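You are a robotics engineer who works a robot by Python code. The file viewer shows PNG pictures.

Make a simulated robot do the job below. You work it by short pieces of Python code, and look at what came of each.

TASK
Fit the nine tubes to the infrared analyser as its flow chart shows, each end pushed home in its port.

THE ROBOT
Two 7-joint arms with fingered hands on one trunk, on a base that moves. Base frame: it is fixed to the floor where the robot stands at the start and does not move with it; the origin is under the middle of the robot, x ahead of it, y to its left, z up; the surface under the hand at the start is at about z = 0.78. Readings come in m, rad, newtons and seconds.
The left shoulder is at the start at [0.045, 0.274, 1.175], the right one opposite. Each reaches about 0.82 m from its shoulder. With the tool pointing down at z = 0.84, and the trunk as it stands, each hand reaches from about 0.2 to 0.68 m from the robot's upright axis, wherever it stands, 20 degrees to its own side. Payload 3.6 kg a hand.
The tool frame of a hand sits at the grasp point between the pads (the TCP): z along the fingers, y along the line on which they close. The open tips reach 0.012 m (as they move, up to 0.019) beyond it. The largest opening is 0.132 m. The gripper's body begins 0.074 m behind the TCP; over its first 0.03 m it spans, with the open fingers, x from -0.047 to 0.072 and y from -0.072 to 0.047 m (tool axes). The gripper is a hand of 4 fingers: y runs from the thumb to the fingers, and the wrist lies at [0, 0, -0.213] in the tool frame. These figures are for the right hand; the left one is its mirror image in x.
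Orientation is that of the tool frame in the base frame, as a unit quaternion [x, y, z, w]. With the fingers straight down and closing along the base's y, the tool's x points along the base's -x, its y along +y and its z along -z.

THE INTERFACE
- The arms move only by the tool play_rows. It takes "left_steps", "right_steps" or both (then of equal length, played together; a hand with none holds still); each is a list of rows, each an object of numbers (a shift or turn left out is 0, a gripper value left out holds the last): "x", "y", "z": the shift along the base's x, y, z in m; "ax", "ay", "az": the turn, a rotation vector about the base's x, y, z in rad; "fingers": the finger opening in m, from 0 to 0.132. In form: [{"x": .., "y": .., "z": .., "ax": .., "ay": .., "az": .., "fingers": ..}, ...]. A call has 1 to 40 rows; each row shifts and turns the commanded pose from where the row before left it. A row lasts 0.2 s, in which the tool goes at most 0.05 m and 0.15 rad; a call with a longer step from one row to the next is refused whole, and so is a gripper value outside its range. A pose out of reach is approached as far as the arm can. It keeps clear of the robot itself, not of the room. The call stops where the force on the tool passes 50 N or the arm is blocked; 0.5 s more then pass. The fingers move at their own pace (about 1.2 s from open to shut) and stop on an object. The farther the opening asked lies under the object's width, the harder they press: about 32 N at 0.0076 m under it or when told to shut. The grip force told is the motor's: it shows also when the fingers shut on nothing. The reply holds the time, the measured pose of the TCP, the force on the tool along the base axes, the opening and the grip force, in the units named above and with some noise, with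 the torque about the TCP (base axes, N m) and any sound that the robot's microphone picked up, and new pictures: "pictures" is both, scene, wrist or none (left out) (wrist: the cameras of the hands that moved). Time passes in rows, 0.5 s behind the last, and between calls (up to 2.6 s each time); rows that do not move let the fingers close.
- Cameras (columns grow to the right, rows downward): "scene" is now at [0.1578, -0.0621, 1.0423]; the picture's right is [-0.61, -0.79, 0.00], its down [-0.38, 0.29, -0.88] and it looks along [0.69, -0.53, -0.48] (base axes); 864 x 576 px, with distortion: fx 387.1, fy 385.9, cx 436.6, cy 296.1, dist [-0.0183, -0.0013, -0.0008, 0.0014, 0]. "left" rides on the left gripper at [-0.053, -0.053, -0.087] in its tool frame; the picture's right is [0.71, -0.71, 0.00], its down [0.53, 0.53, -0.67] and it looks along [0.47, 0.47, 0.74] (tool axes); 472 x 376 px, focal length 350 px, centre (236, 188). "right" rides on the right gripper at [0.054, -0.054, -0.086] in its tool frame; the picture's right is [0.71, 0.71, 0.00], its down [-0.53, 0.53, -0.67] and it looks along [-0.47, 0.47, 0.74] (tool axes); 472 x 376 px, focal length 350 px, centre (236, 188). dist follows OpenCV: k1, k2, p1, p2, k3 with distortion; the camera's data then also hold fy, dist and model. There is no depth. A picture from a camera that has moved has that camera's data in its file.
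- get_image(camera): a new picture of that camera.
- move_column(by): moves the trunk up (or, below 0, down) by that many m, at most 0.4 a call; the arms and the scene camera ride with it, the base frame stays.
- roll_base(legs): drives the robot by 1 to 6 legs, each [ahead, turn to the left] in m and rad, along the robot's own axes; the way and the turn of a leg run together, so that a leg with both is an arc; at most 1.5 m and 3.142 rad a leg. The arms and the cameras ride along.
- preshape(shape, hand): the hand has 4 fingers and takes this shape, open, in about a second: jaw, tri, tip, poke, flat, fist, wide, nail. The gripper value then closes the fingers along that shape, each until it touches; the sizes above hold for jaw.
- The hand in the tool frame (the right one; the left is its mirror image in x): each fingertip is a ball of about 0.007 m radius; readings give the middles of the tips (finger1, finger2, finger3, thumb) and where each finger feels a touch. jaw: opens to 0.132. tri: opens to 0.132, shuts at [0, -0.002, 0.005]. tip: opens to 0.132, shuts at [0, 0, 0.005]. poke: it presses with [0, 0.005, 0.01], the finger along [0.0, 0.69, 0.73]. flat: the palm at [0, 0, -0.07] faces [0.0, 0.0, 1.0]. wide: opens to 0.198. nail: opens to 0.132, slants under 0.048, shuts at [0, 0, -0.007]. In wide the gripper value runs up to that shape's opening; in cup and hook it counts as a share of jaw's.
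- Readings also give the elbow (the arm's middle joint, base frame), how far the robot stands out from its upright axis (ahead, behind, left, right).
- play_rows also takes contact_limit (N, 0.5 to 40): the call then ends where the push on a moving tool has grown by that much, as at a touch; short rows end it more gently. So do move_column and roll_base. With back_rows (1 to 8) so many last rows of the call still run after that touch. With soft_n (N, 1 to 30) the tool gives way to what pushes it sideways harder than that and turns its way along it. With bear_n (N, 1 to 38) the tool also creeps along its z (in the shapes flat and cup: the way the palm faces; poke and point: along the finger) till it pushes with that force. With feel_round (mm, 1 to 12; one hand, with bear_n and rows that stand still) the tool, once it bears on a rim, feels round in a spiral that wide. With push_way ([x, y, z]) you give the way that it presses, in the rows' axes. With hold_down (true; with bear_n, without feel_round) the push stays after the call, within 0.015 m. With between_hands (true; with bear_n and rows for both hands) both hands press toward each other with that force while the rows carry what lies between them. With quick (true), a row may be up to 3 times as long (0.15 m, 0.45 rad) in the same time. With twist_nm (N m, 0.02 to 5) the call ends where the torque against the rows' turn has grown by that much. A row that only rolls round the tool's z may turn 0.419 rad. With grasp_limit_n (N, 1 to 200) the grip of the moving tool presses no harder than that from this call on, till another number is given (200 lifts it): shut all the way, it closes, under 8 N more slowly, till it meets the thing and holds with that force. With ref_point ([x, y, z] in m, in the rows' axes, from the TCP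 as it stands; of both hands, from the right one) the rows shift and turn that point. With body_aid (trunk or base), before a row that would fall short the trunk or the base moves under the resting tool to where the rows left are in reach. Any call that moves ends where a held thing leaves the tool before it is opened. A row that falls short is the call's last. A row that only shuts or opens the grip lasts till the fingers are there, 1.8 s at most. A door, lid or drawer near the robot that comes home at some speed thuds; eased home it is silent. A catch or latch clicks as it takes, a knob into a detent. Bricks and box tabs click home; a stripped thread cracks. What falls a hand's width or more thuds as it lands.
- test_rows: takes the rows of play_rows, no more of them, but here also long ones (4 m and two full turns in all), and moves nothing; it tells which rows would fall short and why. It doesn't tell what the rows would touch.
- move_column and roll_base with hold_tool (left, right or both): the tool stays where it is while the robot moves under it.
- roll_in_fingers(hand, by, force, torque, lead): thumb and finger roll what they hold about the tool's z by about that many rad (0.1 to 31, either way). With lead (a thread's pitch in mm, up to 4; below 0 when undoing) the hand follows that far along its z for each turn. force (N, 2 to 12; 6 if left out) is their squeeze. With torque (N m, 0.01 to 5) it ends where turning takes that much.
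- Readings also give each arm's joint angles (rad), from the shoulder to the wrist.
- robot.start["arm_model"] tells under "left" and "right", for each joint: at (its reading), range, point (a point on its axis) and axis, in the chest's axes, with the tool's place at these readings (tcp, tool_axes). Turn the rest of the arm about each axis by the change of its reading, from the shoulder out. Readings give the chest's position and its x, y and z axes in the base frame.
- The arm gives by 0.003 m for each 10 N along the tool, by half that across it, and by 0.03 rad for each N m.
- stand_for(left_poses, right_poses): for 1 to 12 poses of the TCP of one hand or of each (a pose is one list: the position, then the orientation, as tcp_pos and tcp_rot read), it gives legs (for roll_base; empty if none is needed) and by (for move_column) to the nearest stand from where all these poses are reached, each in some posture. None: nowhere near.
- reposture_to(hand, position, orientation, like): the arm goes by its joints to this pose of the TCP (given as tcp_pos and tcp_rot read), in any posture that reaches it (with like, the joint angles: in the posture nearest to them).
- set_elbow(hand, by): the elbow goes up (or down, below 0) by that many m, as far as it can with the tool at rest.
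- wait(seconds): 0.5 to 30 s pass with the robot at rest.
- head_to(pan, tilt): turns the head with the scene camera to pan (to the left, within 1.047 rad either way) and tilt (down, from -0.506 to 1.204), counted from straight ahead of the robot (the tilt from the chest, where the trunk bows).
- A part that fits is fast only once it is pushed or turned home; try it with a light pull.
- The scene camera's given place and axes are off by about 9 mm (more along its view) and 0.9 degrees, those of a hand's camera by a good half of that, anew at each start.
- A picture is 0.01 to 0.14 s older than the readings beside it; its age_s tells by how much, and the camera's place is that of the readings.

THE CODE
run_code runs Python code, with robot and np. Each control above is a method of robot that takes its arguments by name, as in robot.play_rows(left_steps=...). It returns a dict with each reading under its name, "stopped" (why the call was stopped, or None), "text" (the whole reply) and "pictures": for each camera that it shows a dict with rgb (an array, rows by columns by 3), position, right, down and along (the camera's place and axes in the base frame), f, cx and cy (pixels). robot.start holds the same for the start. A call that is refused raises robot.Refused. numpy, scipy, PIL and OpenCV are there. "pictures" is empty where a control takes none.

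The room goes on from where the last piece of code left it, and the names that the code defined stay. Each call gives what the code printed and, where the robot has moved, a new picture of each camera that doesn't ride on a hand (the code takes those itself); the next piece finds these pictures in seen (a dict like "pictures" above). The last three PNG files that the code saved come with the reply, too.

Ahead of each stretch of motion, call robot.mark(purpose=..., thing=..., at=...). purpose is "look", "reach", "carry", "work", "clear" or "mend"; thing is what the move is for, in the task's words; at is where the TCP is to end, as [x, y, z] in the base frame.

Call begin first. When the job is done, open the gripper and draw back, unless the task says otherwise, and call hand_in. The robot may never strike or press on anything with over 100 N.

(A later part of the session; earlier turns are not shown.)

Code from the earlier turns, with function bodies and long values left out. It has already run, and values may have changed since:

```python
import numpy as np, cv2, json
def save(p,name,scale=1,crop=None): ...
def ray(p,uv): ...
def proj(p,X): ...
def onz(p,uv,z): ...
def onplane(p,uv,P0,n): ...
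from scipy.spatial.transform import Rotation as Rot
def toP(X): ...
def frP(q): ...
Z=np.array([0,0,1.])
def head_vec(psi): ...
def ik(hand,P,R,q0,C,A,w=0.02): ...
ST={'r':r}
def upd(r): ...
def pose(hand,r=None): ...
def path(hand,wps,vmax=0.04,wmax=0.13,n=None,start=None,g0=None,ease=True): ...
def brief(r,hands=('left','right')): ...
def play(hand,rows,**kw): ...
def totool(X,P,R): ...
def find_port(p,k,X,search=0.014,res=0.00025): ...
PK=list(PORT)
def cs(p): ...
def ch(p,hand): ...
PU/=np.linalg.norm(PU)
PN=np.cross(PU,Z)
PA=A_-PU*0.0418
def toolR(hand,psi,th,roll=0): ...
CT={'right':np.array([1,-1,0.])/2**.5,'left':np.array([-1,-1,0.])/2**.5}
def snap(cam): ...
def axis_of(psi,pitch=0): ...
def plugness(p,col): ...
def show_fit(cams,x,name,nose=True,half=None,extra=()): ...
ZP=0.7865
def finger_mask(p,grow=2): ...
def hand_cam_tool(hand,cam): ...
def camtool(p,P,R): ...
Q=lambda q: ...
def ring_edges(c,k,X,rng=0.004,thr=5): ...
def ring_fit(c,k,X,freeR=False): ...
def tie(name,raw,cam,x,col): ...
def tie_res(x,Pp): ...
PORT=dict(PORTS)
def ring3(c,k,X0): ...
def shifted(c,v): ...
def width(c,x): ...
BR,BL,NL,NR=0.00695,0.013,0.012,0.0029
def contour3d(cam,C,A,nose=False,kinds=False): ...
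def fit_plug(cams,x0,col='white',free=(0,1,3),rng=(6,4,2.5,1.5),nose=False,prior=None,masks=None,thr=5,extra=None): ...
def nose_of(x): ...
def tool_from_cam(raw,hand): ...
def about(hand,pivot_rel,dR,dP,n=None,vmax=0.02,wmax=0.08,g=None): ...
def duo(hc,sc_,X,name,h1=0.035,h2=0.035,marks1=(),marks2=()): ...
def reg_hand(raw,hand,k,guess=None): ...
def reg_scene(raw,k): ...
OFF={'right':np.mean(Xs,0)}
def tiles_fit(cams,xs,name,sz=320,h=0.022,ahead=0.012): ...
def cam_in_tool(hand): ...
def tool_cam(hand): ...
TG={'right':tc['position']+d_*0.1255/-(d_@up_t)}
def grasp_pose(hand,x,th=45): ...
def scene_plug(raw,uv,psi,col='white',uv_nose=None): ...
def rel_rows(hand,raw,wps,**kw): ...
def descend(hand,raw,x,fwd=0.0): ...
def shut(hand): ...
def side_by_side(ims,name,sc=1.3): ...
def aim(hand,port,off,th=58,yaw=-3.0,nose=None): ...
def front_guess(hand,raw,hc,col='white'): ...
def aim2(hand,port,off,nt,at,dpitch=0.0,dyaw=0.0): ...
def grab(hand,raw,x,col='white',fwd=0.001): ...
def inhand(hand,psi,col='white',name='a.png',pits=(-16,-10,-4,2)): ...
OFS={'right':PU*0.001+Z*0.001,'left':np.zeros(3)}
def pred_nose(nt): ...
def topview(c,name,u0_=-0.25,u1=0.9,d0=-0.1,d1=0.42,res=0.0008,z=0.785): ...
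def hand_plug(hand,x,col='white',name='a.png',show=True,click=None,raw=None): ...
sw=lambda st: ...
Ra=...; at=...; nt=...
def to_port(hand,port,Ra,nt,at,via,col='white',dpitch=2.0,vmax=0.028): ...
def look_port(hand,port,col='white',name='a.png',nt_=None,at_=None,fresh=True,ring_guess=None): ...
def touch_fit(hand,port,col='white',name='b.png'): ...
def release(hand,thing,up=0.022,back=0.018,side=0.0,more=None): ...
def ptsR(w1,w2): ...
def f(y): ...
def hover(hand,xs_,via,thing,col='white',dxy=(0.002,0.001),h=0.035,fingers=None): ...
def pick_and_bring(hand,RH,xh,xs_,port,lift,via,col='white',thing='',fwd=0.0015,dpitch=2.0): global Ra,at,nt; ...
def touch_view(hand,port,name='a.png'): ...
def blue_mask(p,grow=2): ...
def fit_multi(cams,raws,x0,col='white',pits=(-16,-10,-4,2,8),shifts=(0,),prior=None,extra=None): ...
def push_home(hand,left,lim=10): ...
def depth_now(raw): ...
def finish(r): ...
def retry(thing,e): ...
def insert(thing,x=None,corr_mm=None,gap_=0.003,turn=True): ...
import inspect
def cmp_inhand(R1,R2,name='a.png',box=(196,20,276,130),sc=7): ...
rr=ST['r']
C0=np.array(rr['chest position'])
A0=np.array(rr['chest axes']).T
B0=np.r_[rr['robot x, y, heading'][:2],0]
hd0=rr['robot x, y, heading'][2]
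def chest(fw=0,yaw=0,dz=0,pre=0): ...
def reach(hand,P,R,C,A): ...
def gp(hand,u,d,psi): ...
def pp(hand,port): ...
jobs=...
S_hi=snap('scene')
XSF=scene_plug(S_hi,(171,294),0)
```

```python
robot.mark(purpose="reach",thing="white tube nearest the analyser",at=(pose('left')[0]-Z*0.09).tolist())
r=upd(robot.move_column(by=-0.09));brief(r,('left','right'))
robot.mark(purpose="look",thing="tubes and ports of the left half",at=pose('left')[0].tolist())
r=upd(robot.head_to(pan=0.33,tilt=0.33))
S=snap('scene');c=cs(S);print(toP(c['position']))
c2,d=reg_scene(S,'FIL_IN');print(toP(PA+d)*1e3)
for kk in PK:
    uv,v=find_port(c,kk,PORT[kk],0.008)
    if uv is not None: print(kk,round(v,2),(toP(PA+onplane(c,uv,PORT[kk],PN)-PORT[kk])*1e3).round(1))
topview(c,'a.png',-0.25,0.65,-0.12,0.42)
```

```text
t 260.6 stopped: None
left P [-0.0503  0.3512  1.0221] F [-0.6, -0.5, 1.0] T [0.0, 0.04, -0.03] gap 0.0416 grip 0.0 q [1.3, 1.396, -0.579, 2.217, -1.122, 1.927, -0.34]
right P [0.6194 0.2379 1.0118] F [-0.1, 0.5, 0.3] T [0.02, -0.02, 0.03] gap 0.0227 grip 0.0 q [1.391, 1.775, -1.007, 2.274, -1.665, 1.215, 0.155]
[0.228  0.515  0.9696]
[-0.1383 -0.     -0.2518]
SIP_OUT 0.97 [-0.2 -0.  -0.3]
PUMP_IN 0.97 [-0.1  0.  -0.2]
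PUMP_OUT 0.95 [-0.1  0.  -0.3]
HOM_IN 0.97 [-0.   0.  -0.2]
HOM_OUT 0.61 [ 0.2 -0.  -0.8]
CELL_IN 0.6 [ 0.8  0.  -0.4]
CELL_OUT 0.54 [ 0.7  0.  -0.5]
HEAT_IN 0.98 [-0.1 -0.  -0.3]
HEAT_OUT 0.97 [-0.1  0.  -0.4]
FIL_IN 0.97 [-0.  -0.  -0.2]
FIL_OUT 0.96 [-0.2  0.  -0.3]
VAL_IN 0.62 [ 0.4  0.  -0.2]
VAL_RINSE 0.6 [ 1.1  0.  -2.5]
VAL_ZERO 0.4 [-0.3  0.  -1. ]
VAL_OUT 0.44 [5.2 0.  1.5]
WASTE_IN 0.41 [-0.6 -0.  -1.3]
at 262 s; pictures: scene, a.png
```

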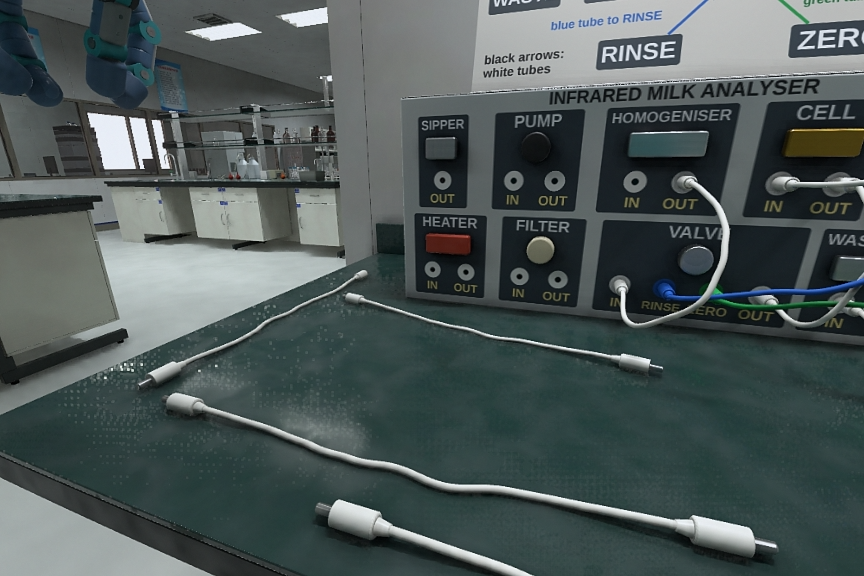

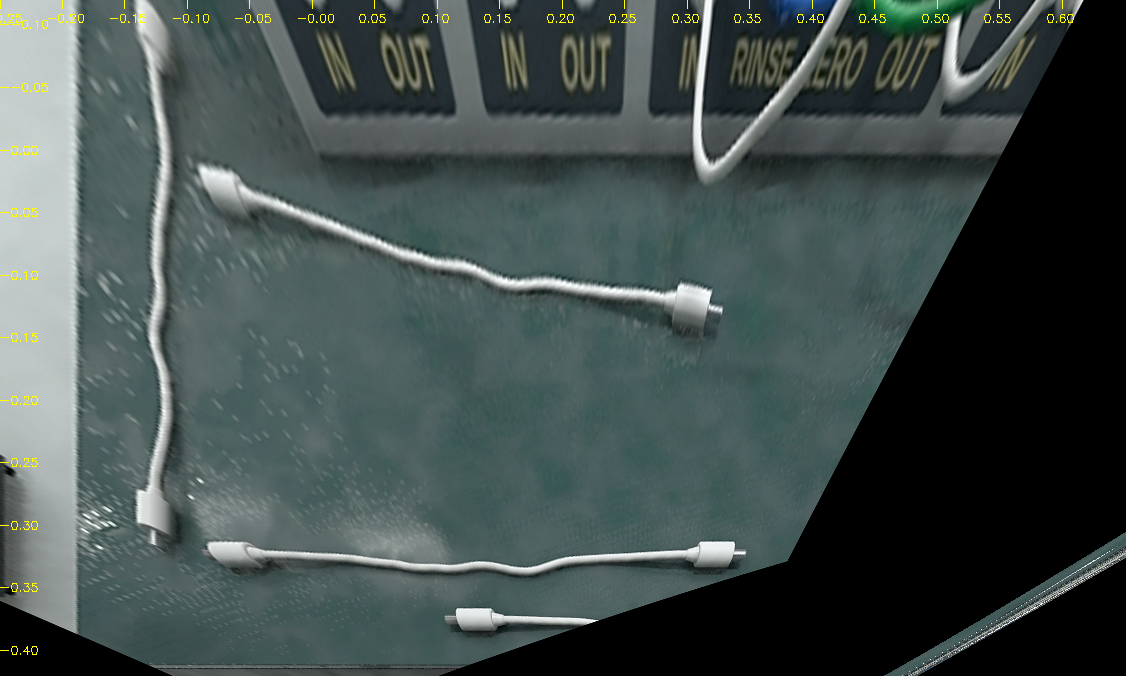

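```python
S_lo=S
def crop(raw,box,sc): return cv2.resize(raw['rgb'][box[1]:box[3],box[0]:box[2]],None,fx=sc,fy=sc,interpolation=cv2.INTER_CUBIC)
save(np.hstack([crop(S_hi,(400,170,520,380),4),crop(S_lo,(590,170,750,380),4)]),'a.png')
# voxel carving: points that are tube-white in both pictures
def whit(raw):
    g=raw['rgb'].astype(np.float32).min(2);return cv2.GaussianBlur(g,(0,0),0.8)
uu,dd,zz=np.meshgrid(np.arange(0.28,0.38,0.001),np.arange(0.05,0.17,0.001),np.arange(0.795,0.96,0.001),indexing='ij')
G=np.c_[uu.ravel(),dd.ravel(),zz.ravel()];X=frP([0,0,0])+np.outer(G[:,0],PU)+np.outer(G[:,1],PN)+np.outer(G[:,2],Z)
sc_=np.full(len(X),999.)
from scipy.ndimage import map_coordinates
for raw in(S_hi,S_lo):
    uv=proj(cs(raw),X);sc_=np.minimum(sc_,map_coordinates(whit(raw),[uv[:,1],uv[:,0]],order=1))
for z0 in np.arange(0.80,0.96,0.01):
    m=(np.abs(G[:,2]-z0)<0.005)&(sc_>150)
    if m.any():
        g=G[m];print(round(z0,2),m.sum(),[ (g[(g[:,0]>=a)&(g[:,0]<a+0.02)][:,:2].mean(0).round(3).tolist(),g[(g[:,0]>=a)&(g[:,0]<a+0.02)][:,1].max().round(3)) for a in np.arange(0.28,0.38,0.02) if ((g[:,0]>=a)&(g[:,0]<a+0.02)).any()])
```

```text
0.8 1839 [([0.292, 0.144], np.float64(0.156)), ([0.305, 0.146], np.float64(0.159))]
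0.81 337 [([0.293, 0.113], np.float64(0.164)), ([0.304, 0.161], np.float64(0.167))]
0.82 1632 [([0.292, 0.083], np.float64(0.122))]
0.83 2337 [([0.291, 0.085], np.float64(0.139)), ([0.302, 0.134], np.float64(0.14)), ([0.365, 0.056], np.float64(0.068))]
0.84 1520 [([0.291, 0.071], np.float64(0.12)), ([0.311, 0.142], np.float64(0.147)), ([0.357, 0.086], np.float64(0.099)), ([0.362, 0.072], np.float64(0.085))]
0.85 1364 [([0.29, 0.067], np.float64(0.101)), ([0.318, 0.155], np.float64(0.162)), ([0.321, 0.155], np.float64(0.161)), ([0.353, 0.105], np.float64(0.129)), ([0.36, 0.085], np.float64(0.09))]
0.86 696 [([0.288, 0.084], np.float64(0.085)), ([0.333, 0.158], np.float64(0.167)), ([0.348, 0.128], np.float64(0.152)), ([0.36, 0.098], np.float64(0.098))]
0.87 1034 [([0.337, 0.163], np.float64(0.169)), ([0.348, 0.137], np.float64(0.164)), ([0.361, 0.099], np.float64(0.105))]
0.88 1308 [([0.339, 0.167], np.float64(0.169)), ([0.348, 0.143], np.float64(0.169)), ([0.361, 0.104], np.float64(0.111))]
0.89 1344 [([0.349, 0.145], np.float64(0.169)), ([0.361, 0.11], np.float64(0.113))]
0.9 1504 [([0.351, 0.144], np.float64(0.169)), ([0.361, 0.106], np.float64(0.112))]
0.91 1706 [([0.352, 0.137], np.float64(0.169)), ([0.361, 0.103], np.float64(0.112))]
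0.92 1700 [([0.353, 0.13], np.float64(0.167)), ([0.361, 0.098], np.float64(0.11))]
0.93 1587 [([0.354, 0.111], np.float64(0.16)), ([0.36, 0.082], np.float64(0.097))]
0.94 1382 [([0.353, 0.09], np.float64(0.128))]
0.95 1102 [([0.347, 0.068], np.float64(0.1))]
at 262 s; pictures: a.png
```

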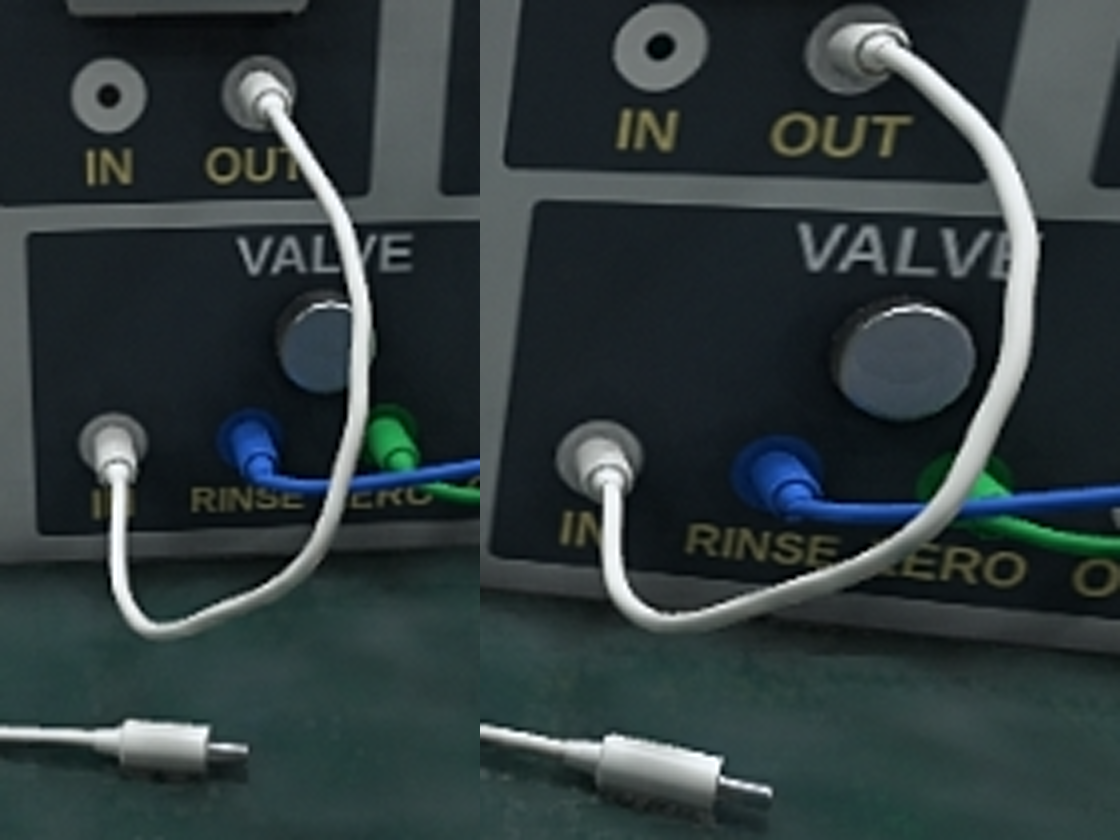

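```python
def front_guess(hand,raw,hc,col='white'):
    """front face of the held plug, from the plug's colour in the hand picture"""
    y0_=30 if hand=='right' else 56;dep=0.126 if hand=='right' else 0.135
    g=plugness(raw,col);sub=g[y0_:y0_+95,190:280];m=(sub>0.62*np.percentile(sub,97)).astype(np.uint8)
    m=cv2.morphologyEx(m,cv2.MORPH_OPEN,np.ones((5,19),np.uint8));n_,lab,st,ce=cv2.connectedComponentsWithStats(m)
    cand=[k for k in range(1,n_) if st[k,2]<56 and st[k,4]>300];k=max(cand,key=lambda k:st[k,1]+st[k,3])
    ys,xs=np.nonzero(lab==k);y0=ys.min();uv=(190+xs[ys<y0+12].mean(),y0_+y0+8)
    d=ray(hc,uv);return hc['position']+d*dep/(d@hc['along']),uv
print(cam_in_tool('left'),cam_in_tool('right'))
for h in('left','right'):
    tc=tool_cam(h);print(h,(TG[h]-tc['position'])@tc['along'],proj(tc,TG[h]))
x,i=fit_plug([cs(S_hi),cs(S_lo)],XSF,nose=True,rng=(3,2,1.5),prior=np.array([.01,.01,.01,3,3]));print(x,i)
xs_=x
xh,RH=hover('left',xs_,[([-0.095,0.16,0.94],0,25),([-0.12,-0.02,0.865],-2,43)],'far plug of the white tube at the left side',dxy=(0,0),fingers=0.022)
```

```text
(array([-0.0579, -0.0563, -0.0963]), array([[ 0.7103,  0.5251,  0.4688],
       [-0.7039,  0.5317,  0.471 ],
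       [-0.0019, -0.6645,  0.7473]])) (array([ 0.05  , -0.0479, -0.0926]), array([[ 0.7094, -0.5245, -0.4708],
       [ 0.7048,  0.5282,  0.4735],
       [ 0.0003, -0.6677,  0.7444]]))
left 0.137635226236654 [236.6161 138.466 ]
right 0.12710203315636404 [234.3 116. ]
[-0.1246 -0.0849  0.7865  1.2994  0.    ] {'n': [47, 51], 'med': 0.43, 'score': 1702}
16 every row is in reach
t 265.5 stopped: None
left P [-0.1236 -0.0678  0.8338] F [-0.2, -0.8, -0.5] T [0.04, 0.0, 0.04] gap 0.0231 grip 0.1 q [1.166, 0.827, -0.918, 0.984, -2.19, 0.827, -0.291]
  > left joints allow a turn about the tool's z of: [2.793, -3.665]
hand plug [-0.1206 -0.0785  0.787  -0.6662  0.    ] {'n': [36], 'med': 0.21, 'score': 660}
at 265 s; pictures: scene, a.png
```

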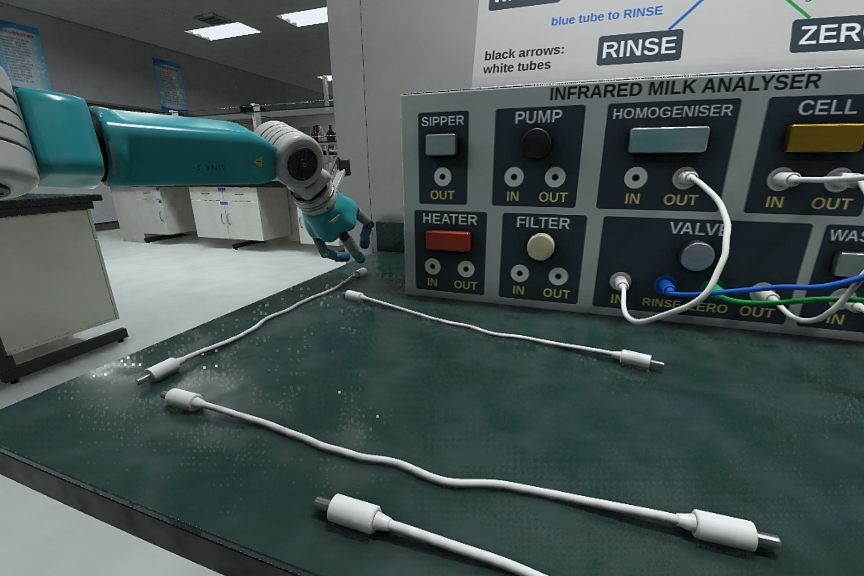

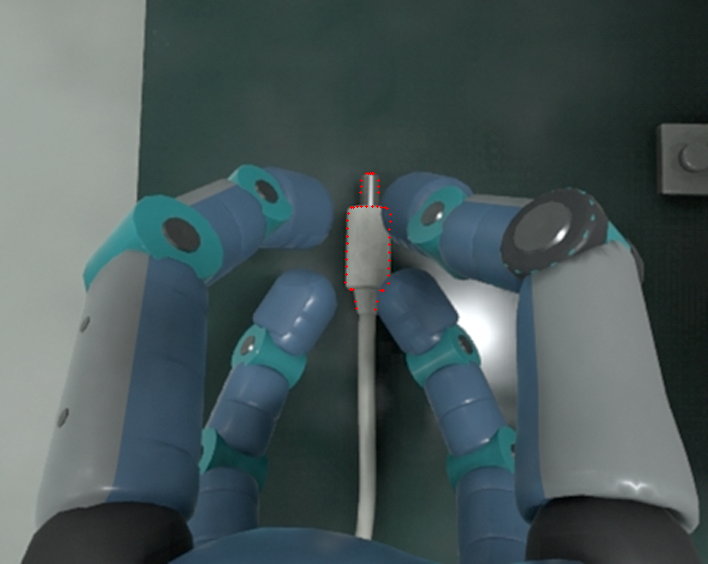

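```python
TG['left']=TG['left']+0.0005*np.array([0.7103,-0.7039,0])
xf,i=fit_plug([ch(RH,'left')],xh,nose=True,masks=[finger_mask(RH,2)],free=(0,1,2,3),rng=(3,1.5));print('z free',xf,i)
r=grab('left',RH,xh,'white',fwd=0.0015)
```

```text
z free [-0.1206 -0.0784  0.7872 -0.7022  0.    ] {'n': [37], 'med': 0.22, 'score': 656}
t 267.9 stopped: stopped in row 8 (left hand): the force on the tool changed by as much as was asked; the commanded pose now lies on the row's line, as far along as the tool got
left P [-0.1192 -0.0635  0.7988] F [-0.1, -0.3, 3.3] T [-0.02, 0.04, 0.01] gap 0.0228 grip 0.0 q [1.119, 0.805, -0.927, 0.958, -2.173, 0.759, -0.335]
  > left_touch: [-, [0.0039, 0.0221, 0.0087], [0.0219, 0.0038, 0.0082], -]
  > left joints allow a turn about the tool's z of: [2.793, -3.84]
  > stopped in row 8 (left hand): the force on the tool changed by as much as was asked; the commanded pose now lies on the row's line, as far along as the tool got
at touch [236.5 141.4] 0.1 {'n': [41], 'med': 0.29, 'score': 648} 0.9248
t 270.1 stopped: None
left P [-0.1205 -0.063   0.7985] F [-0.3, 1.0, 4.3] T [0.0, -0.03, -0.03] gap 0.0033 grip 5.1 q [1.115, 0.806, -0.927, 0.958, -2.176, 0.752, -0.333]
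  > left_touch: [-, [0.0022, 0.0079, 0.0075], [0.0079, 0.0035, 0.006], -]
  > left joints allow a turn about the tool's z of: [2.793, -3.84]
[[-0.0066, -0.0001, 0.0059], [0.0003, 0.0095, 0.0042], [0.0113, -0.0002, 0.0044], [-0.0003, -0.0062, 0.0042]]
at 270 s; pictures: scene, b.png
```

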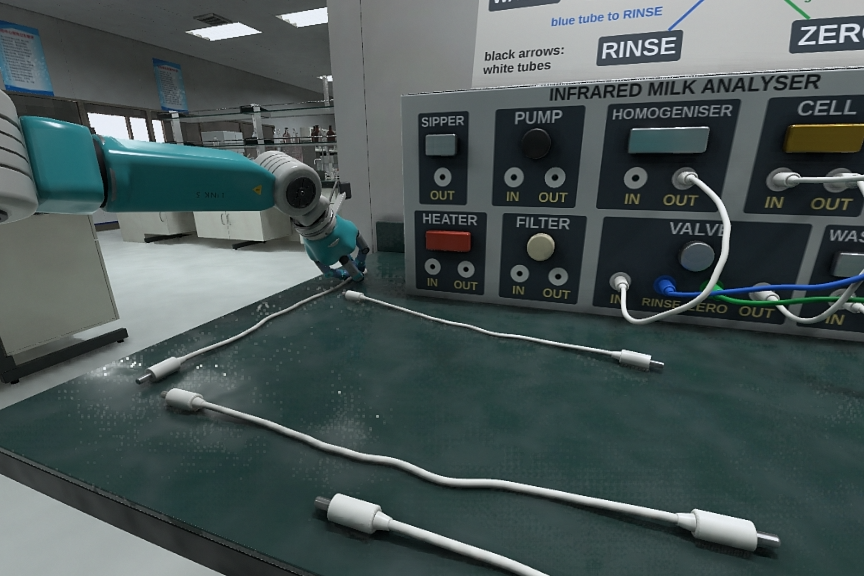

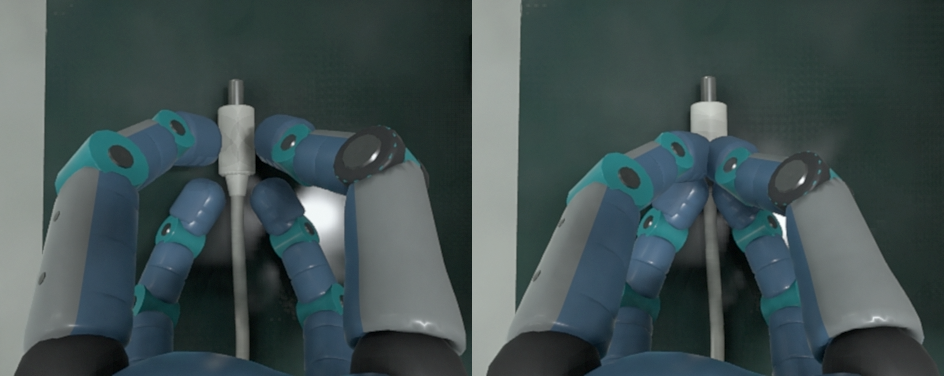

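```python
def lift_measure(hand,psi0,port,lift,thing,col='white',back=0.003):
    global Ra,nt,at
    robot.mark(purpose="carry",thing=thing,at=(PORT[port]+PN*0.035+Z*0.01).tolist())
    P,R=pose(hand);A=head_vec(psi0)
    rows=path(hand,[(P+Z*0.02-A*back,R,None)]+[(frP(p),toolR(hand,ps,th),None) for p,ps,th in lift],vmax=0.026)
    t=robot.test_rows(**{hand+'_steps':rows})['text']
    if not t.startswith('every'): print(t);return
    r=play(hand,rows);print(r[hand+'_fingertips'])
    Ra,nt,at=inhand(hand,lift[-1][1],col,name='c.png',pits=(-14,-8,-2))
OFS['left']=np.zeros(3)+Z*0.0005
lift_measure('left',0,'FIL_IN',[([-0.115,-0.035,0.88],-5,45),([-0.08,0.045,0.925],-25,45),([0.03,0.13,0.915],-55,45)],'tube end to FILTER IN')
```

```text
t 273.5 stopped: None
left P [0.0307 0.1315 0.9117] F [1.2, -0.3, 0.2] T [0.0, 0.0, 0.0] gap 0.0032 grip 20.9 q [1.0, 1.176, -0.756, 1.815, -1.541, 0.955, -0.984]
  > left_touch: [-, [0.0031, 0.008, 0.0092], [0.0079, 0.003, 0.0086], -]
  > left joints allow a turn about the tool's z of: [1.92, -4.014]
[[-0.0058, -0.0007, 0.0048], [0.0005, 0.0089, 0.0039], [0.0105, 0.0002, 0.005], [-0.0001, -0.0044, 0.0038]]
Traceback (most recent call last):
  File "code104", line 11, in <module>
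    lift_measure('left',0,'FIL_IN',[([-0.115,-0.035,0.88],-5,45),([-0.08,0.045,0.925],-25,45),([0.03,0.13,0.915],-55,45)],'tube end to FILTER IN')
    ~~~~~~~~~~~~^^^^^^^^^^^^^^^^^^^^^^^^^^^^^^^^^^^^^^^^^^^^^^^^^^^^^^^^^^^^^^^^^^^^^^^^^^^^^^^^^^^^^^^^^^^^^^^^^^^^^^^^^^^^^^^^^^^^^^^^^^^^^^^^^^
  File "code104", line 9, in lift_measure
    Ra,nt,at=inhand(hand,lift[-1][1],col,name='c.png',pits=(-14,-8,-2))
             ~~~~~~^^^^^^^^^^^^^^^^^^^^^^^^^^^^^^^^^^^^^^^^^^^^^^^^^^^^
  File "code52", line 11, in inhand
    F,uv=front_guess(hand,Ra,h,col)
         ~~~~~~~~~~~^^^^^^^^^^^^^^^
  File "code102", line 6, in front_guess
    cand=[k for k in range(1,n_) if st[k,2]<56 and st[k,4]>300];k=max(cand,key=lambda k:st[k,1]+st[k,3])
                                                                  ~~~^^^^^^^^^^^^^^^^^^^^^^^^^^^^^^^^^^^
ValueError: max() iterable argument is empty
at 274 s; pictures: scene
```

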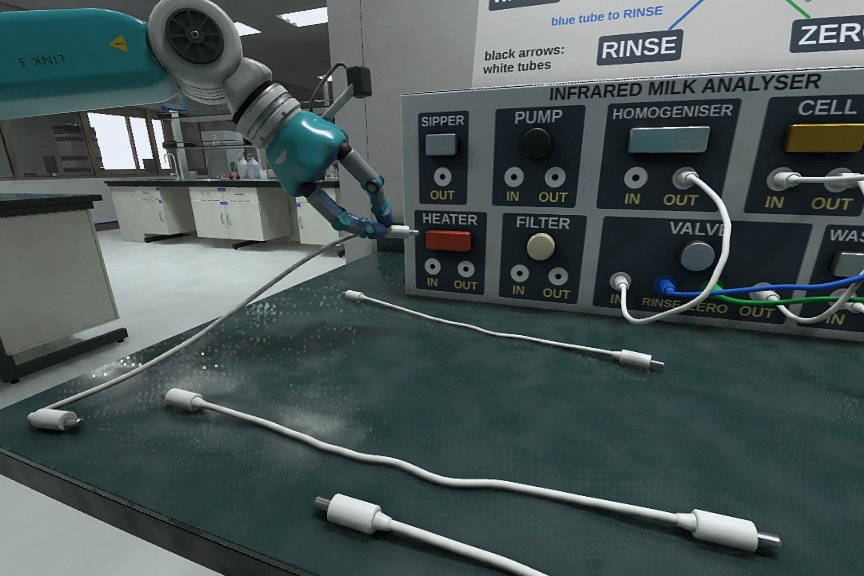

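```python
Ra=snap('left');Sa=snap('scene')
save(np.hstack([crop(Ra,(156,40,316,200),4),crop(Sa,(350,190,430,270),8)]),'a.png')
g=plugness(Ra,'white');print(g[100:135:5,210:265:5].round(0))
```

```text
[[ 38.  81. 195. 141. 123. 170. 193. 161. 188. 213. 232.]
 [115. 191. 123. 169. 186. 198. 207. 193. 178. 194. 240.]
 [193.  91.  80. 168. 186. 197. 206. 193. 178. 169. 250.]
 [ 65.  72.  99. 163. 180. 196. 207. 191. 178. 170. 252.]
 [ 87. 103. 115. 159. 173. 184. 195. 181. 172. 170. 253.]
 [113. 132. 142. 159. 166. 175. 189. 179. 170. 170. 254.]
 [139. 155. 164. 156. 165. 172. 182. 168. 162. 167. 248.]]
at 274 s; pictures: a.png
```

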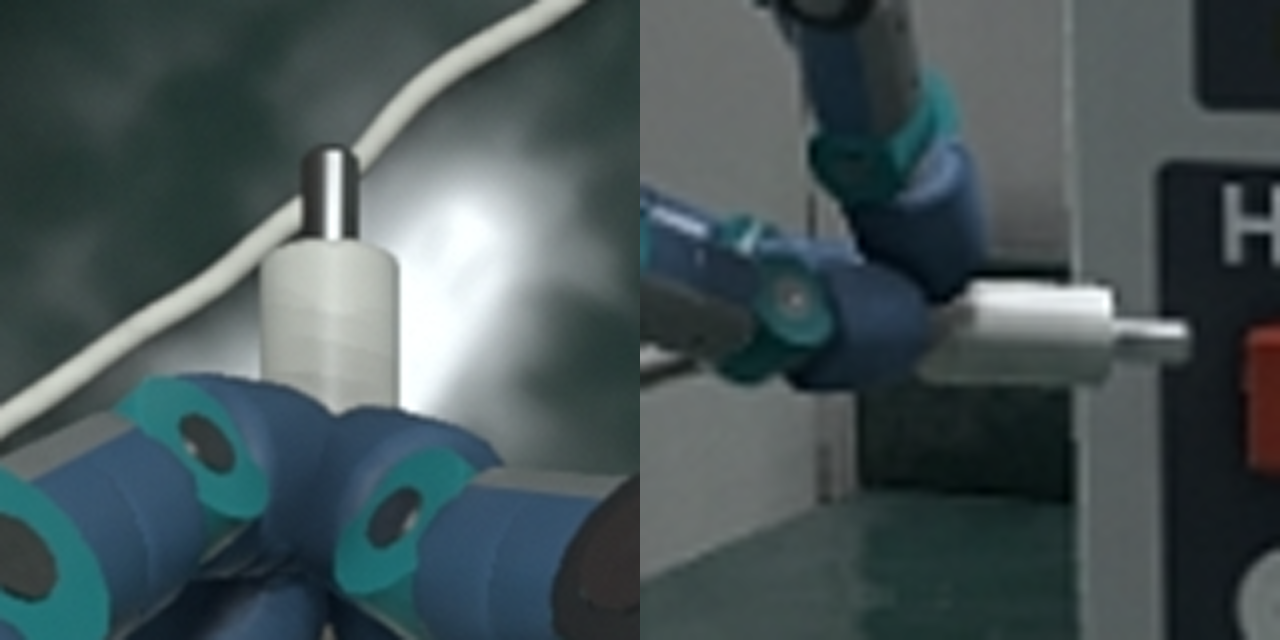

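```python
_fg=front_guess
def front_guess(hand,raw,hc,col='white'):
    ref=np.array((238.5,108.) if hand=='left' else (233.,80.))
    try:
        F,uv=_fg(hand,raw,hc,col)
        if np.abs(np.array(uv)-ref).max()<16: return F,uv
    except Exception as e: pass
    d=ray(hc,ref);return hc['position']+d*(0.135 if hand=='left' else 0.126)/(d@hc['along']),ref
Ra,nt,at=inhand('left',-55,name='c.png',pits=(-14,-8,-2))
c=cs(snap('scene'));print(toP(onz(c,(55,420),ZP)),toP(onz(c,(32,414),0.785)),toP(onz(c,(80,420),ZP)))
```

```text
626 [  0.051    0.117    0.8877 -55.8658  -3.7524] [28, 12] 0.18 0.003
592 [  0.0513   0.1176   0.888  -50.8891  -4.6886] [26, 16] 0.27 0.003
414 [  0.0521   0.1161   0.8897 -56.2961 -14.6109] [22, 13] 0.28 0.003
nose [-0.0104 -0.0097  0.0509] axis [-0.4589 -0.48    0.7477] pinch height -0.0233 rel pitch -3.4
[-0.1253  0.3796  0.7865] [-0.1551  0.3801  0.785 ] [-0.107   0.3729  0.7865]
at 274 s; pictures: c.png
```

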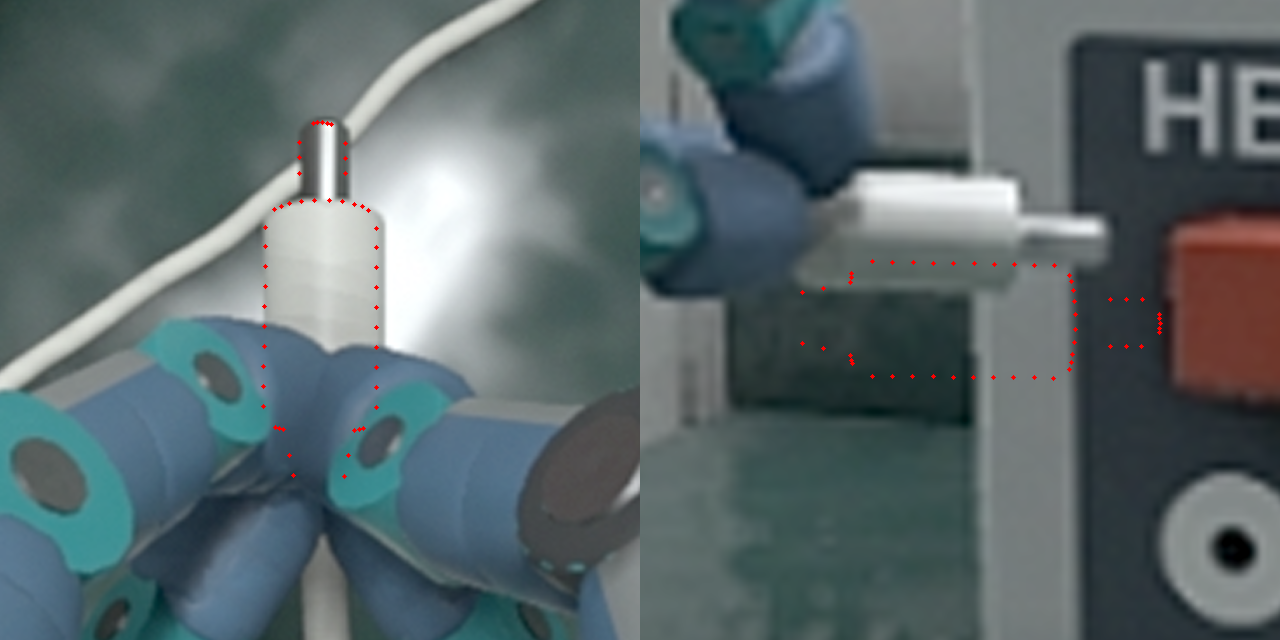

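```python
def tri(c1,uv1,c2,uv2):
    d1,d2=ray(c1,uv1),ray(c2,uv2);A=np.c_[d1,-d2];t=np.linalg.lstsq(A,c2['position']-c1['position'],rcond=None)[0]
    return c1['position']+d1*t[0],c2['position']+d2*t[1]
def glare_mask(raw):
    g=raw['rgb'].min(2)>=236;g=cv2.morphologyEx(g.astype(np.uint8),cv2.MORPH_OPEN,np.ones((7,7),np.uint8))
    return cv2.dilate(g,np.ones((9,9),np.uint8))>0
def inhand2(hand,psi,name='c.png',uvh=None,uvs=None,raws=None):
    Ra,Sa=raws or (snap(hand),snap('scene'));c=cs(Sa);hc=ch(Ra,hand);h=shifted(hc,-OFS[hand])
    A=head_vec(psi);ms=[finger_mask(Ra,3)|glare_mask(Ra),finger_mask(Sa,1)];out=[]
    if uvs is not None:
        p1,p2=tri(h,uvh,c,uvs);print('ray gap',(toP(PA+p1-p2)*1e3).round(1));cand=[(p1-A*NL,(p2-p1)@A)]
    else:
        F,uv=front_guess(hand,Ra,h);cand=[(F+Z*dz,sh) for dz in(0,0.004,-0.004) for sh in(-0.003,0,0.003)]
    for F,sh in cand:
        h2=shifted(h,A*sh)
        for pit in(-10,-3,4):
            xi=np.r_[toP(F+A*sh-axis_of(psi,pit)*BL),psi,pit]
            x_,i=fit_plug([h2,c],xi,free=(0,1,2,3),nose=True,masks=ms,rng=(4,3,2))
            x_,i=fit_plug([h2,c],x_,free=(0,1,2,3,4),nose=True,masks=ms,rng=(1.5,1.2),prior=np.array([.02,.02,.02,30,3]))
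            out.append((i['score'],x_,i,sh))
    out.sort(key=lambda t:-t[0])
    for o in out[:3]: print(o[0],o[1],o[2]['n'],o[2]['med'],round(o[3],4))
    x_,sh=out[0][1],out[0][3];h=shifted(h,A*sh);show_fit([h,c],x_,name)
    Pt,Rt=tool_from_cam(Ra,hand);Pt=Pt+(h['position']-hc['position'])
    nt=totool(frP(nose_of(x_)),Pt,Rt);at=axis_of(x_[3],x_[4])@Rt
    up=(CT[hand]-np.array([0,0,1.]))/2**.5;print('nose',nt,'axis',at,'pinch height',round(float((nt-at*0.045)@up),4),'rel pitch',round(float(np.degrees(np.arcsin(at@up))),1))
    return Ra,nt,at
Ra,nt,at=inhand2('left',-55,uvh=(238.3,78.5),uvs=(418.2,232.1))
_=inhand2('left',-55,name='b.png')
```

```text
ray gap [-0.4  0.2 -0.1]
963 [  0.0459   0.1211   0.899  -56.1129  -5.2866] [21, 31] 0.17 0.0004
917 [  0.0458   0.1211   0.8989 -56.1323  -5.1211] [21, 31] 0.12 0.0004
682 [  0.0464   0.1227   0.8992 -47.6899  -3.7044] [15, 31] 0.18 0.0004
nose [-0.0134 -0.0132  0.0406] axis [-0.4415 -0.4686  0.7651] pinch height -0.0115 rel pitch -4.9
991 [  0.0458   0.1214   0.899  -55.2996  -5.5876] [22, 31] 0.19 0
985 [  0.0459   0.1214   0.899  -55.3615  -5.8284] [22, 31] 0.17 0
762 [  0.0435   0.1233   0.8994 -54.8345  -7.0152] [22, 23] 0.26 -0.003
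nose [-0.0136 -0.0132  0.0408] axis [-0.4488 -0.4559  0.7686] pinch height -0.0114 rel pitch -5.2
at 274 s; pictures: c.png, b.png
```

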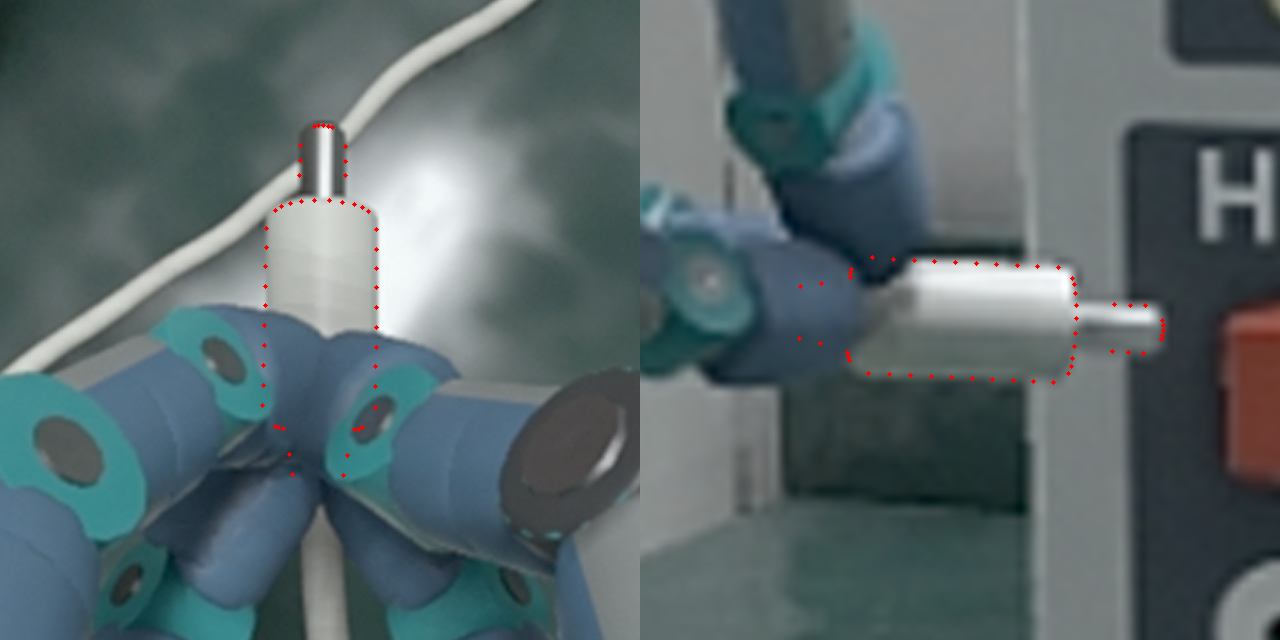

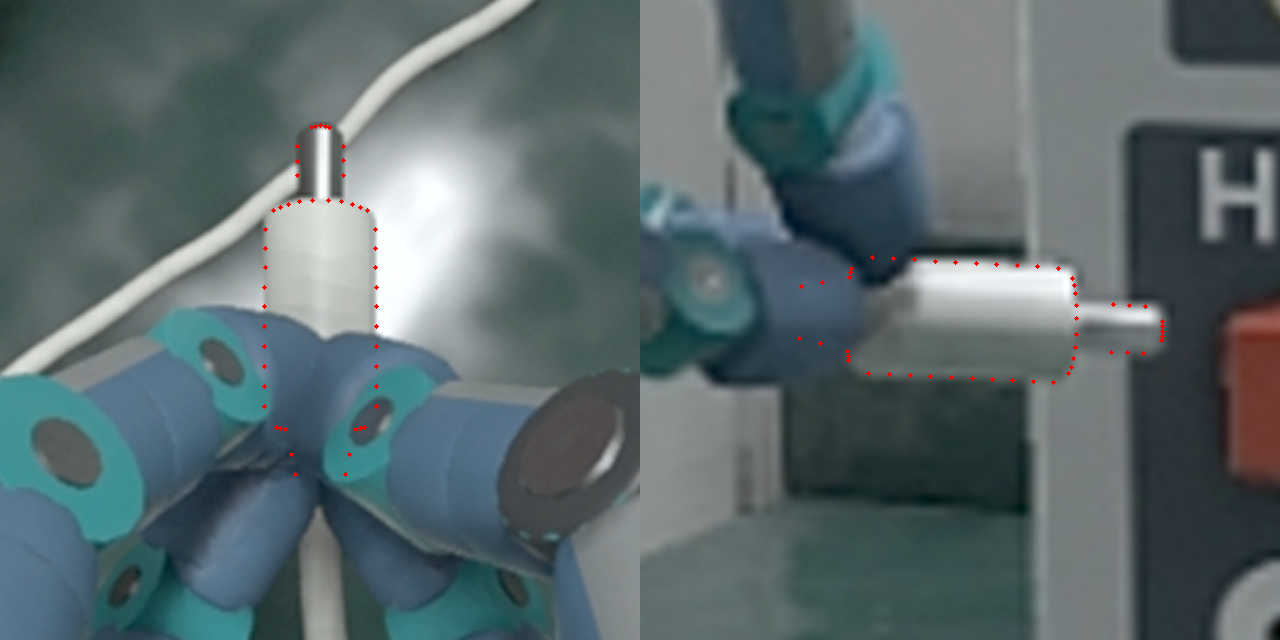

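```python
inhand=lambda hand,psi,col='white',name='c.png',pits=None: inhand2(hand,psi,name)
OFF['left']=np.zeros(3)+Z*0.0005
to_port('left','FIL_IN',Ra,nt,at,[([0.04,0.078,0.92],-30,47),([0.115,0.073,0.885],-8,51)])
```

```text
[ 1.0981 51.9324] [0.1708 0.0539 0.8416]
12 every row is in reach
t 276.6 stopped: None
left P [0.1698 0.0526 0.8417] F [-0.2, 0.3, -0.8] T [0.0, -0.01, 0.01] gap 0.0029 grip 20.8 q [1.225, 0.511, -1.126, 1.581, -2.779, 1.365, 0.562]
  > left_touch: [-, [0.0032, 0.0062, 0.0092], [0.0081, 0.0025, 0.0097], -]
  > left joints allow a turn about the tool's z of: [4.538, -2.443]
[[-0.0058, -0.0007, 0.0048], [0.0005, 0.0089, 0.0039], [0.0105, 0.0002, 0.005], [-0.0001, -0.0044, 0.0038]]
ring [-0.9 -0.6  0.6] (58, 0.04)
525 [0.2 8.5] [26] 0.2 nose-port mm [-1.5  8.   5.2]
512 [-0.2  1.9] [31] 0.26 nose-port mm [-1.2  6.8  0.1]
497 [7.  1.4] [30] 0.44 nose-port mm [-4.   6.9 -0.2]
predicted [-2.   7.9  0.3]
at 277 s; pictures: scene, a.png
```

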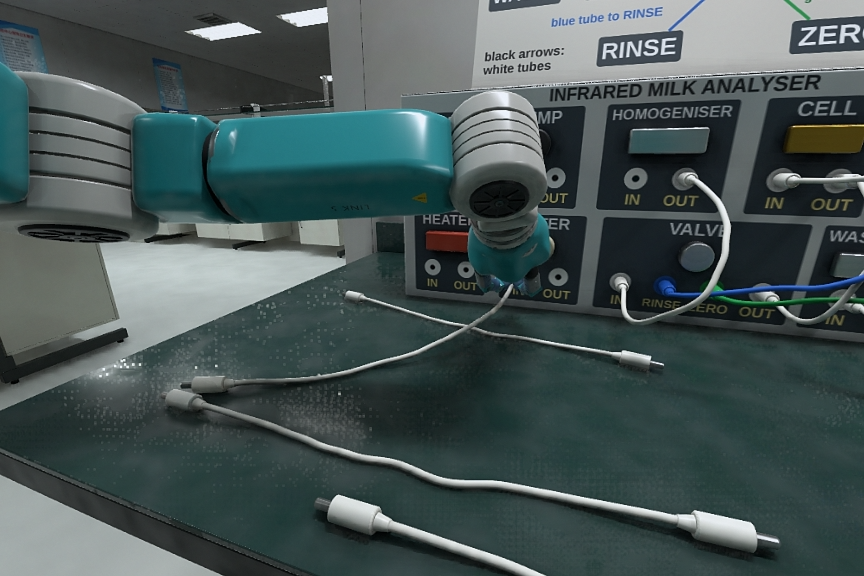

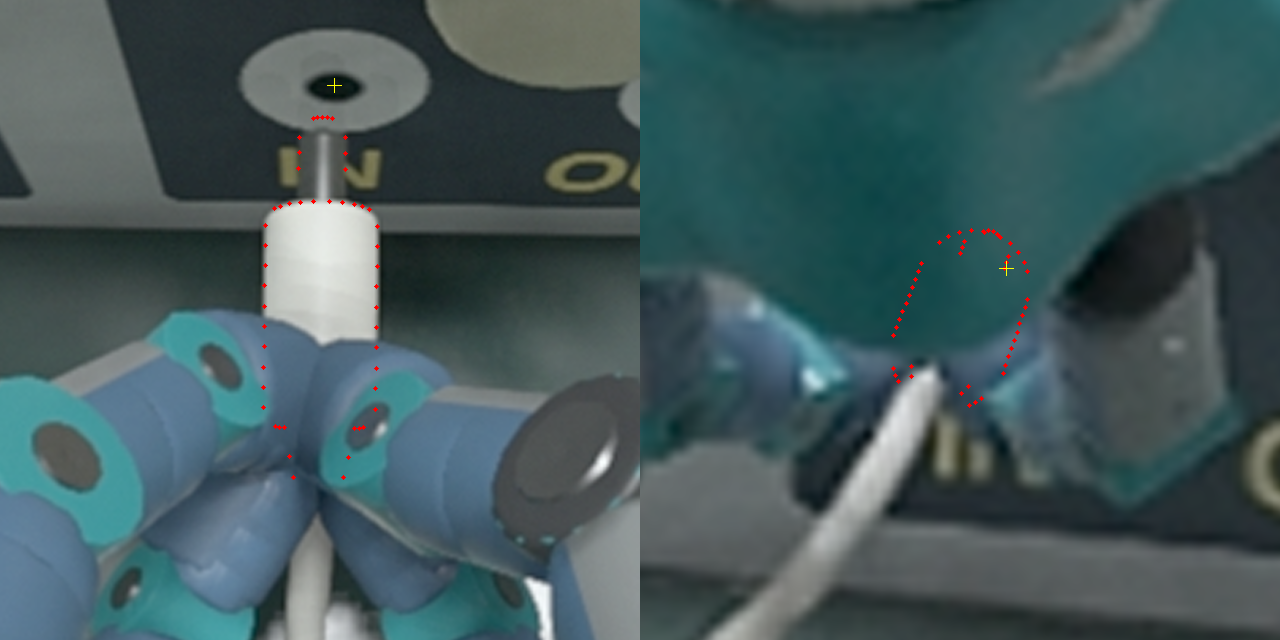

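```python
cmp_inhand(Ra,LP['raw'],box=(198,50,278,146))
```

```text
[(80, np.float64(239.0), np.float64(3.94)), (86, np.float64(238.9), np.float64(3.94)), (92, np.float64(238.9), np.float64(3.91)), (98, np.float64(238.8), np.float64(3.94)), (104, np.float64(215.4), np.float64(8.49)), (110, np.float64(234.9), np.float64(-41.2)), (116, np.float64(230.3), np.float64(-50.56)), (122, np.float64(254.2), np.float64(-2.68)), (128, np.float64(237.9), np.float64(-35.24)), (134, np.float64(238.0), np.float64(-34.92))]
[(80, np.float64(239.8), np.float64(3.0)), (86, np.float64(239.7), np.float64(3.04)), (92, np.float64(239.7), np.float64(3.23)), (98, np.float64(238.6), np.float64(18.35)), (104, np.float64(239.1), np.float64(34.63)), (110, np.float64(239.1), np.float64(35.73)), (116, np.float64(239.0), np.float64(35.81)), (122, np.float64(239.0), np.float64(35.84)), (128, np.float64(239.0), np.float64(35.9)), (134, np.float64(239.0), np.float64(35.67))]
at 277 s; pictures: a.png
```

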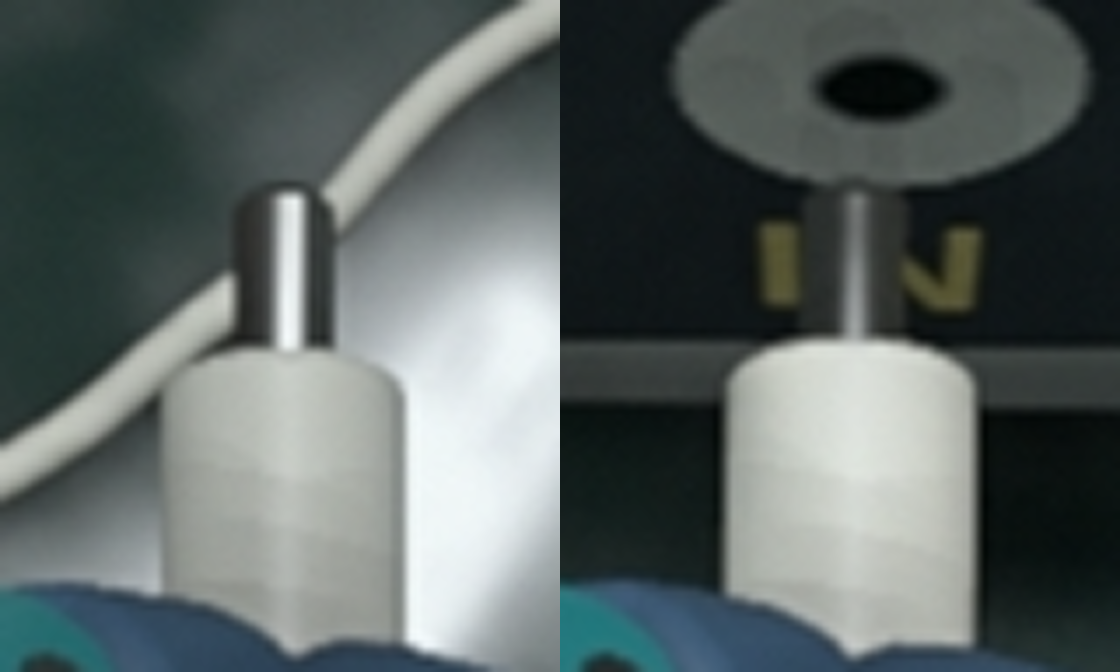

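```python
def widths(raw,rows,x0=205,x1=272):
    g=raw['rgb'].astype(float).min(2);out=[]
    for y in rows:
        p=g[y-1:y+2,x0:x1].mean(0);dg=np.gradient(p);i0=np.argmax(dg);i1=np.argmin(dg)
        def sub(i,s):
            if i<1 or i>len(dg)-2: return i
            a,b,c=s*dg[i-1],s*dg[i],s*dg[i+1];return i+0.5*(a-c)/(a-2*b+c+1e-9)
        out.append(round(float(sub(i1,-1)-sub(i0,1)),2))
    return out
Rs=r['pictures']['left']
for raw,rows in((RH,(141,144,168,172,176)),(Rs,(110,114,118,122,126))):
    c=ch(raw,'left');X=onz(c,(238,rows[2]),0.787);dep=(X-c['position'])@c['along'];print(widths(raw,rows,x1=265),'expected',round(0.014*350/dep,2),dep)
print(widths(LP['raw'],(108,112,116,120,124,128)))
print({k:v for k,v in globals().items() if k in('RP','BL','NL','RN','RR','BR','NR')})
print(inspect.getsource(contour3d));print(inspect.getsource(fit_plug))
h=LP['h'];x2=[o for o in LP['out'] if abs(o[1][4])<4 and abs(o[1][3])<3][0][1];show_fit([h,LP['c']],x2,'a.png',extra=[PORT['FIL_IN']])
```

```text
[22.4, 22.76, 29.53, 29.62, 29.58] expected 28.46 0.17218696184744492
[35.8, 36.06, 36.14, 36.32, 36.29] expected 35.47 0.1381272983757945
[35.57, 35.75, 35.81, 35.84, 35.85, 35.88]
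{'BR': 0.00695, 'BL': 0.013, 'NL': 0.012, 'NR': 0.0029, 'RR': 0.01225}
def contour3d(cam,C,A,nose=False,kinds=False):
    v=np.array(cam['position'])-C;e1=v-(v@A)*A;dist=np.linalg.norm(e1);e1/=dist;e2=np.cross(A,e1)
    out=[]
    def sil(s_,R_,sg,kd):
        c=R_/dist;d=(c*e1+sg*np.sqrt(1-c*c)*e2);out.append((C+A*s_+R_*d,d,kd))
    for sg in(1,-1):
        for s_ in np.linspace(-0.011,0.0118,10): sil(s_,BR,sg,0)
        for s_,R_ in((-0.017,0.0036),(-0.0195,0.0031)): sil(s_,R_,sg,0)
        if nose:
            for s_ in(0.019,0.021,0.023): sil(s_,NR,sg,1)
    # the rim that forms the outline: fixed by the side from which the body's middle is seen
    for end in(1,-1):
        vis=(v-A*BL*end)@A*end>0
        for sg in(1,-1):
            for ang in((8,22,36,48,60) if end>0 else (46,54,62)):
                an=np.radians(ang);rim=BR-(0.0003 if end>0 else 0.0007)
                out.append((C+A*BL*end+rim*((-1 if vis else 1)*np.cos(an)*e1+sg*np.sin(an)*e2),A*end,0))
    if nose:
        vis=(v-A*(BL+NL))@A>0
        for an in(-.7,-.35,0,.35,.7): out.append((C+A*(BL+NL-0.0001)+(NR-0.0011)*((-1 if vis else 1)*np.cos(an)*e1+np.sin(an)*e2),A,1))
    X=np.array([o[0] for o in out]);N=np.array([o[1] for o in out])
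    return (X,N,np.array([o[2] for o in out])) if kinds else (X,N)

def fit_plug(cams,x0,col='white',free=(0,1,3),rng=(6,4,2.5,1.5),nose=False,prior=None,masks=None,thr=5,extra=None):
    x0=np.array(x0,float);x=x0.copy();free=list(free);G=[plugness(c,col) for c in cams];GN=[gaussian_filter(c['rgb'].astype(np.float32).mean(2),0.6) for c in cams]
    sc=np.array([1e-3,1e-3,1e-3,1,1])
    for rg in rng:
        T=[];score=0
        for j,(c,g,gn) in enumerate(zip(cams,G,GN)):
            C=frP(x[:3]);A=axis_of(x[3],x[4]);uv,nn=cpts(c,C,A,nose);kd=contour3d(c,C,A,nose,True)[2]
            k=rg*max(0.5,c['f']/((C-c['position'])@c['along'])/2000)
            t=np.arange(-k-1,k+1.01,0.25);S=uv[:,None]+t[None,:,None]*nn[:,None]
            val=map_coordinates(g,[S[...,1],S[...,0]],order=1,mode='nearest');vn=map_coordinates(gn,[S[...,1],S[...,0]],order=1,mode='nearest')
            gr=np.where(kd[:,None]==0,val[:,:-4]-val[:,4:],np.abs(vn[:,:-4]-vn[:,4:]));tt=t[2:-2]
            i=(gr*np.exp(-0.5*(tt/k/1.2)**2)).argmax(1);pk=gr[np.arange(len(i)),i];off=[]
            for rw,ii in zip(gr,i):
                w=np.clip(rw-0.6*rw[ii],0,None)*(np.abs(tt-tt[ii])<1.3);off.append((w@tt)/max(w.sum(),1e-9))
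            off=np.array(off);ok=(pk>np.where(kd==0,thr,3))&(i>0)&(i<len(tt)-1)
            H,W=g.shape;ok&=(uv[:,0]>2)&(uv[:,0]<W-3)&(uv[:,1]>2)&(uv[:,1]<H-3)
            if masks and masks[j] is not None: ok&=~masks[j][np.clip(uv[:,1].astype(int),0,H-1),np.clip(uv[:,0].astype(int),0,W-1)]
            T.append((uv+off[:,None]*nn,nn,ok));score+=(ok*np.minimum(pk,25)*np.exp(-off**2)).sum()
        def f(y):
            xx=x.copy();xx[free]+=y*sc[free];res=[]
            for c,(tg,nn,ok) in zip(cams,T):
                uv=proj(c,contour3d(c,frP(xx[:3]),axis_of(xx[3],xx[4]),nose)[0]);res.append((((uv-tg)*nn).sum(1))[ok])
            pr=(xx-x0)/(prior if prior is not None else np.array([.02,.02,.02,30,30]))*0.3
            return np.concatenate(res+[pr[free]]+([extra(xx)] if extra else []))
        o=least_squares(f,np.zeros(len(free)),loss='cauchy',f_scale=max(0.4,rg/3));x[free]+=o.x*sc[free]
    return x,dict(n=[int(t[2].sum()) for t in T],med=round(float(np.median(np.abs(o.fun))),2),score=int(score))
at 277 s; pictures: a.png
```

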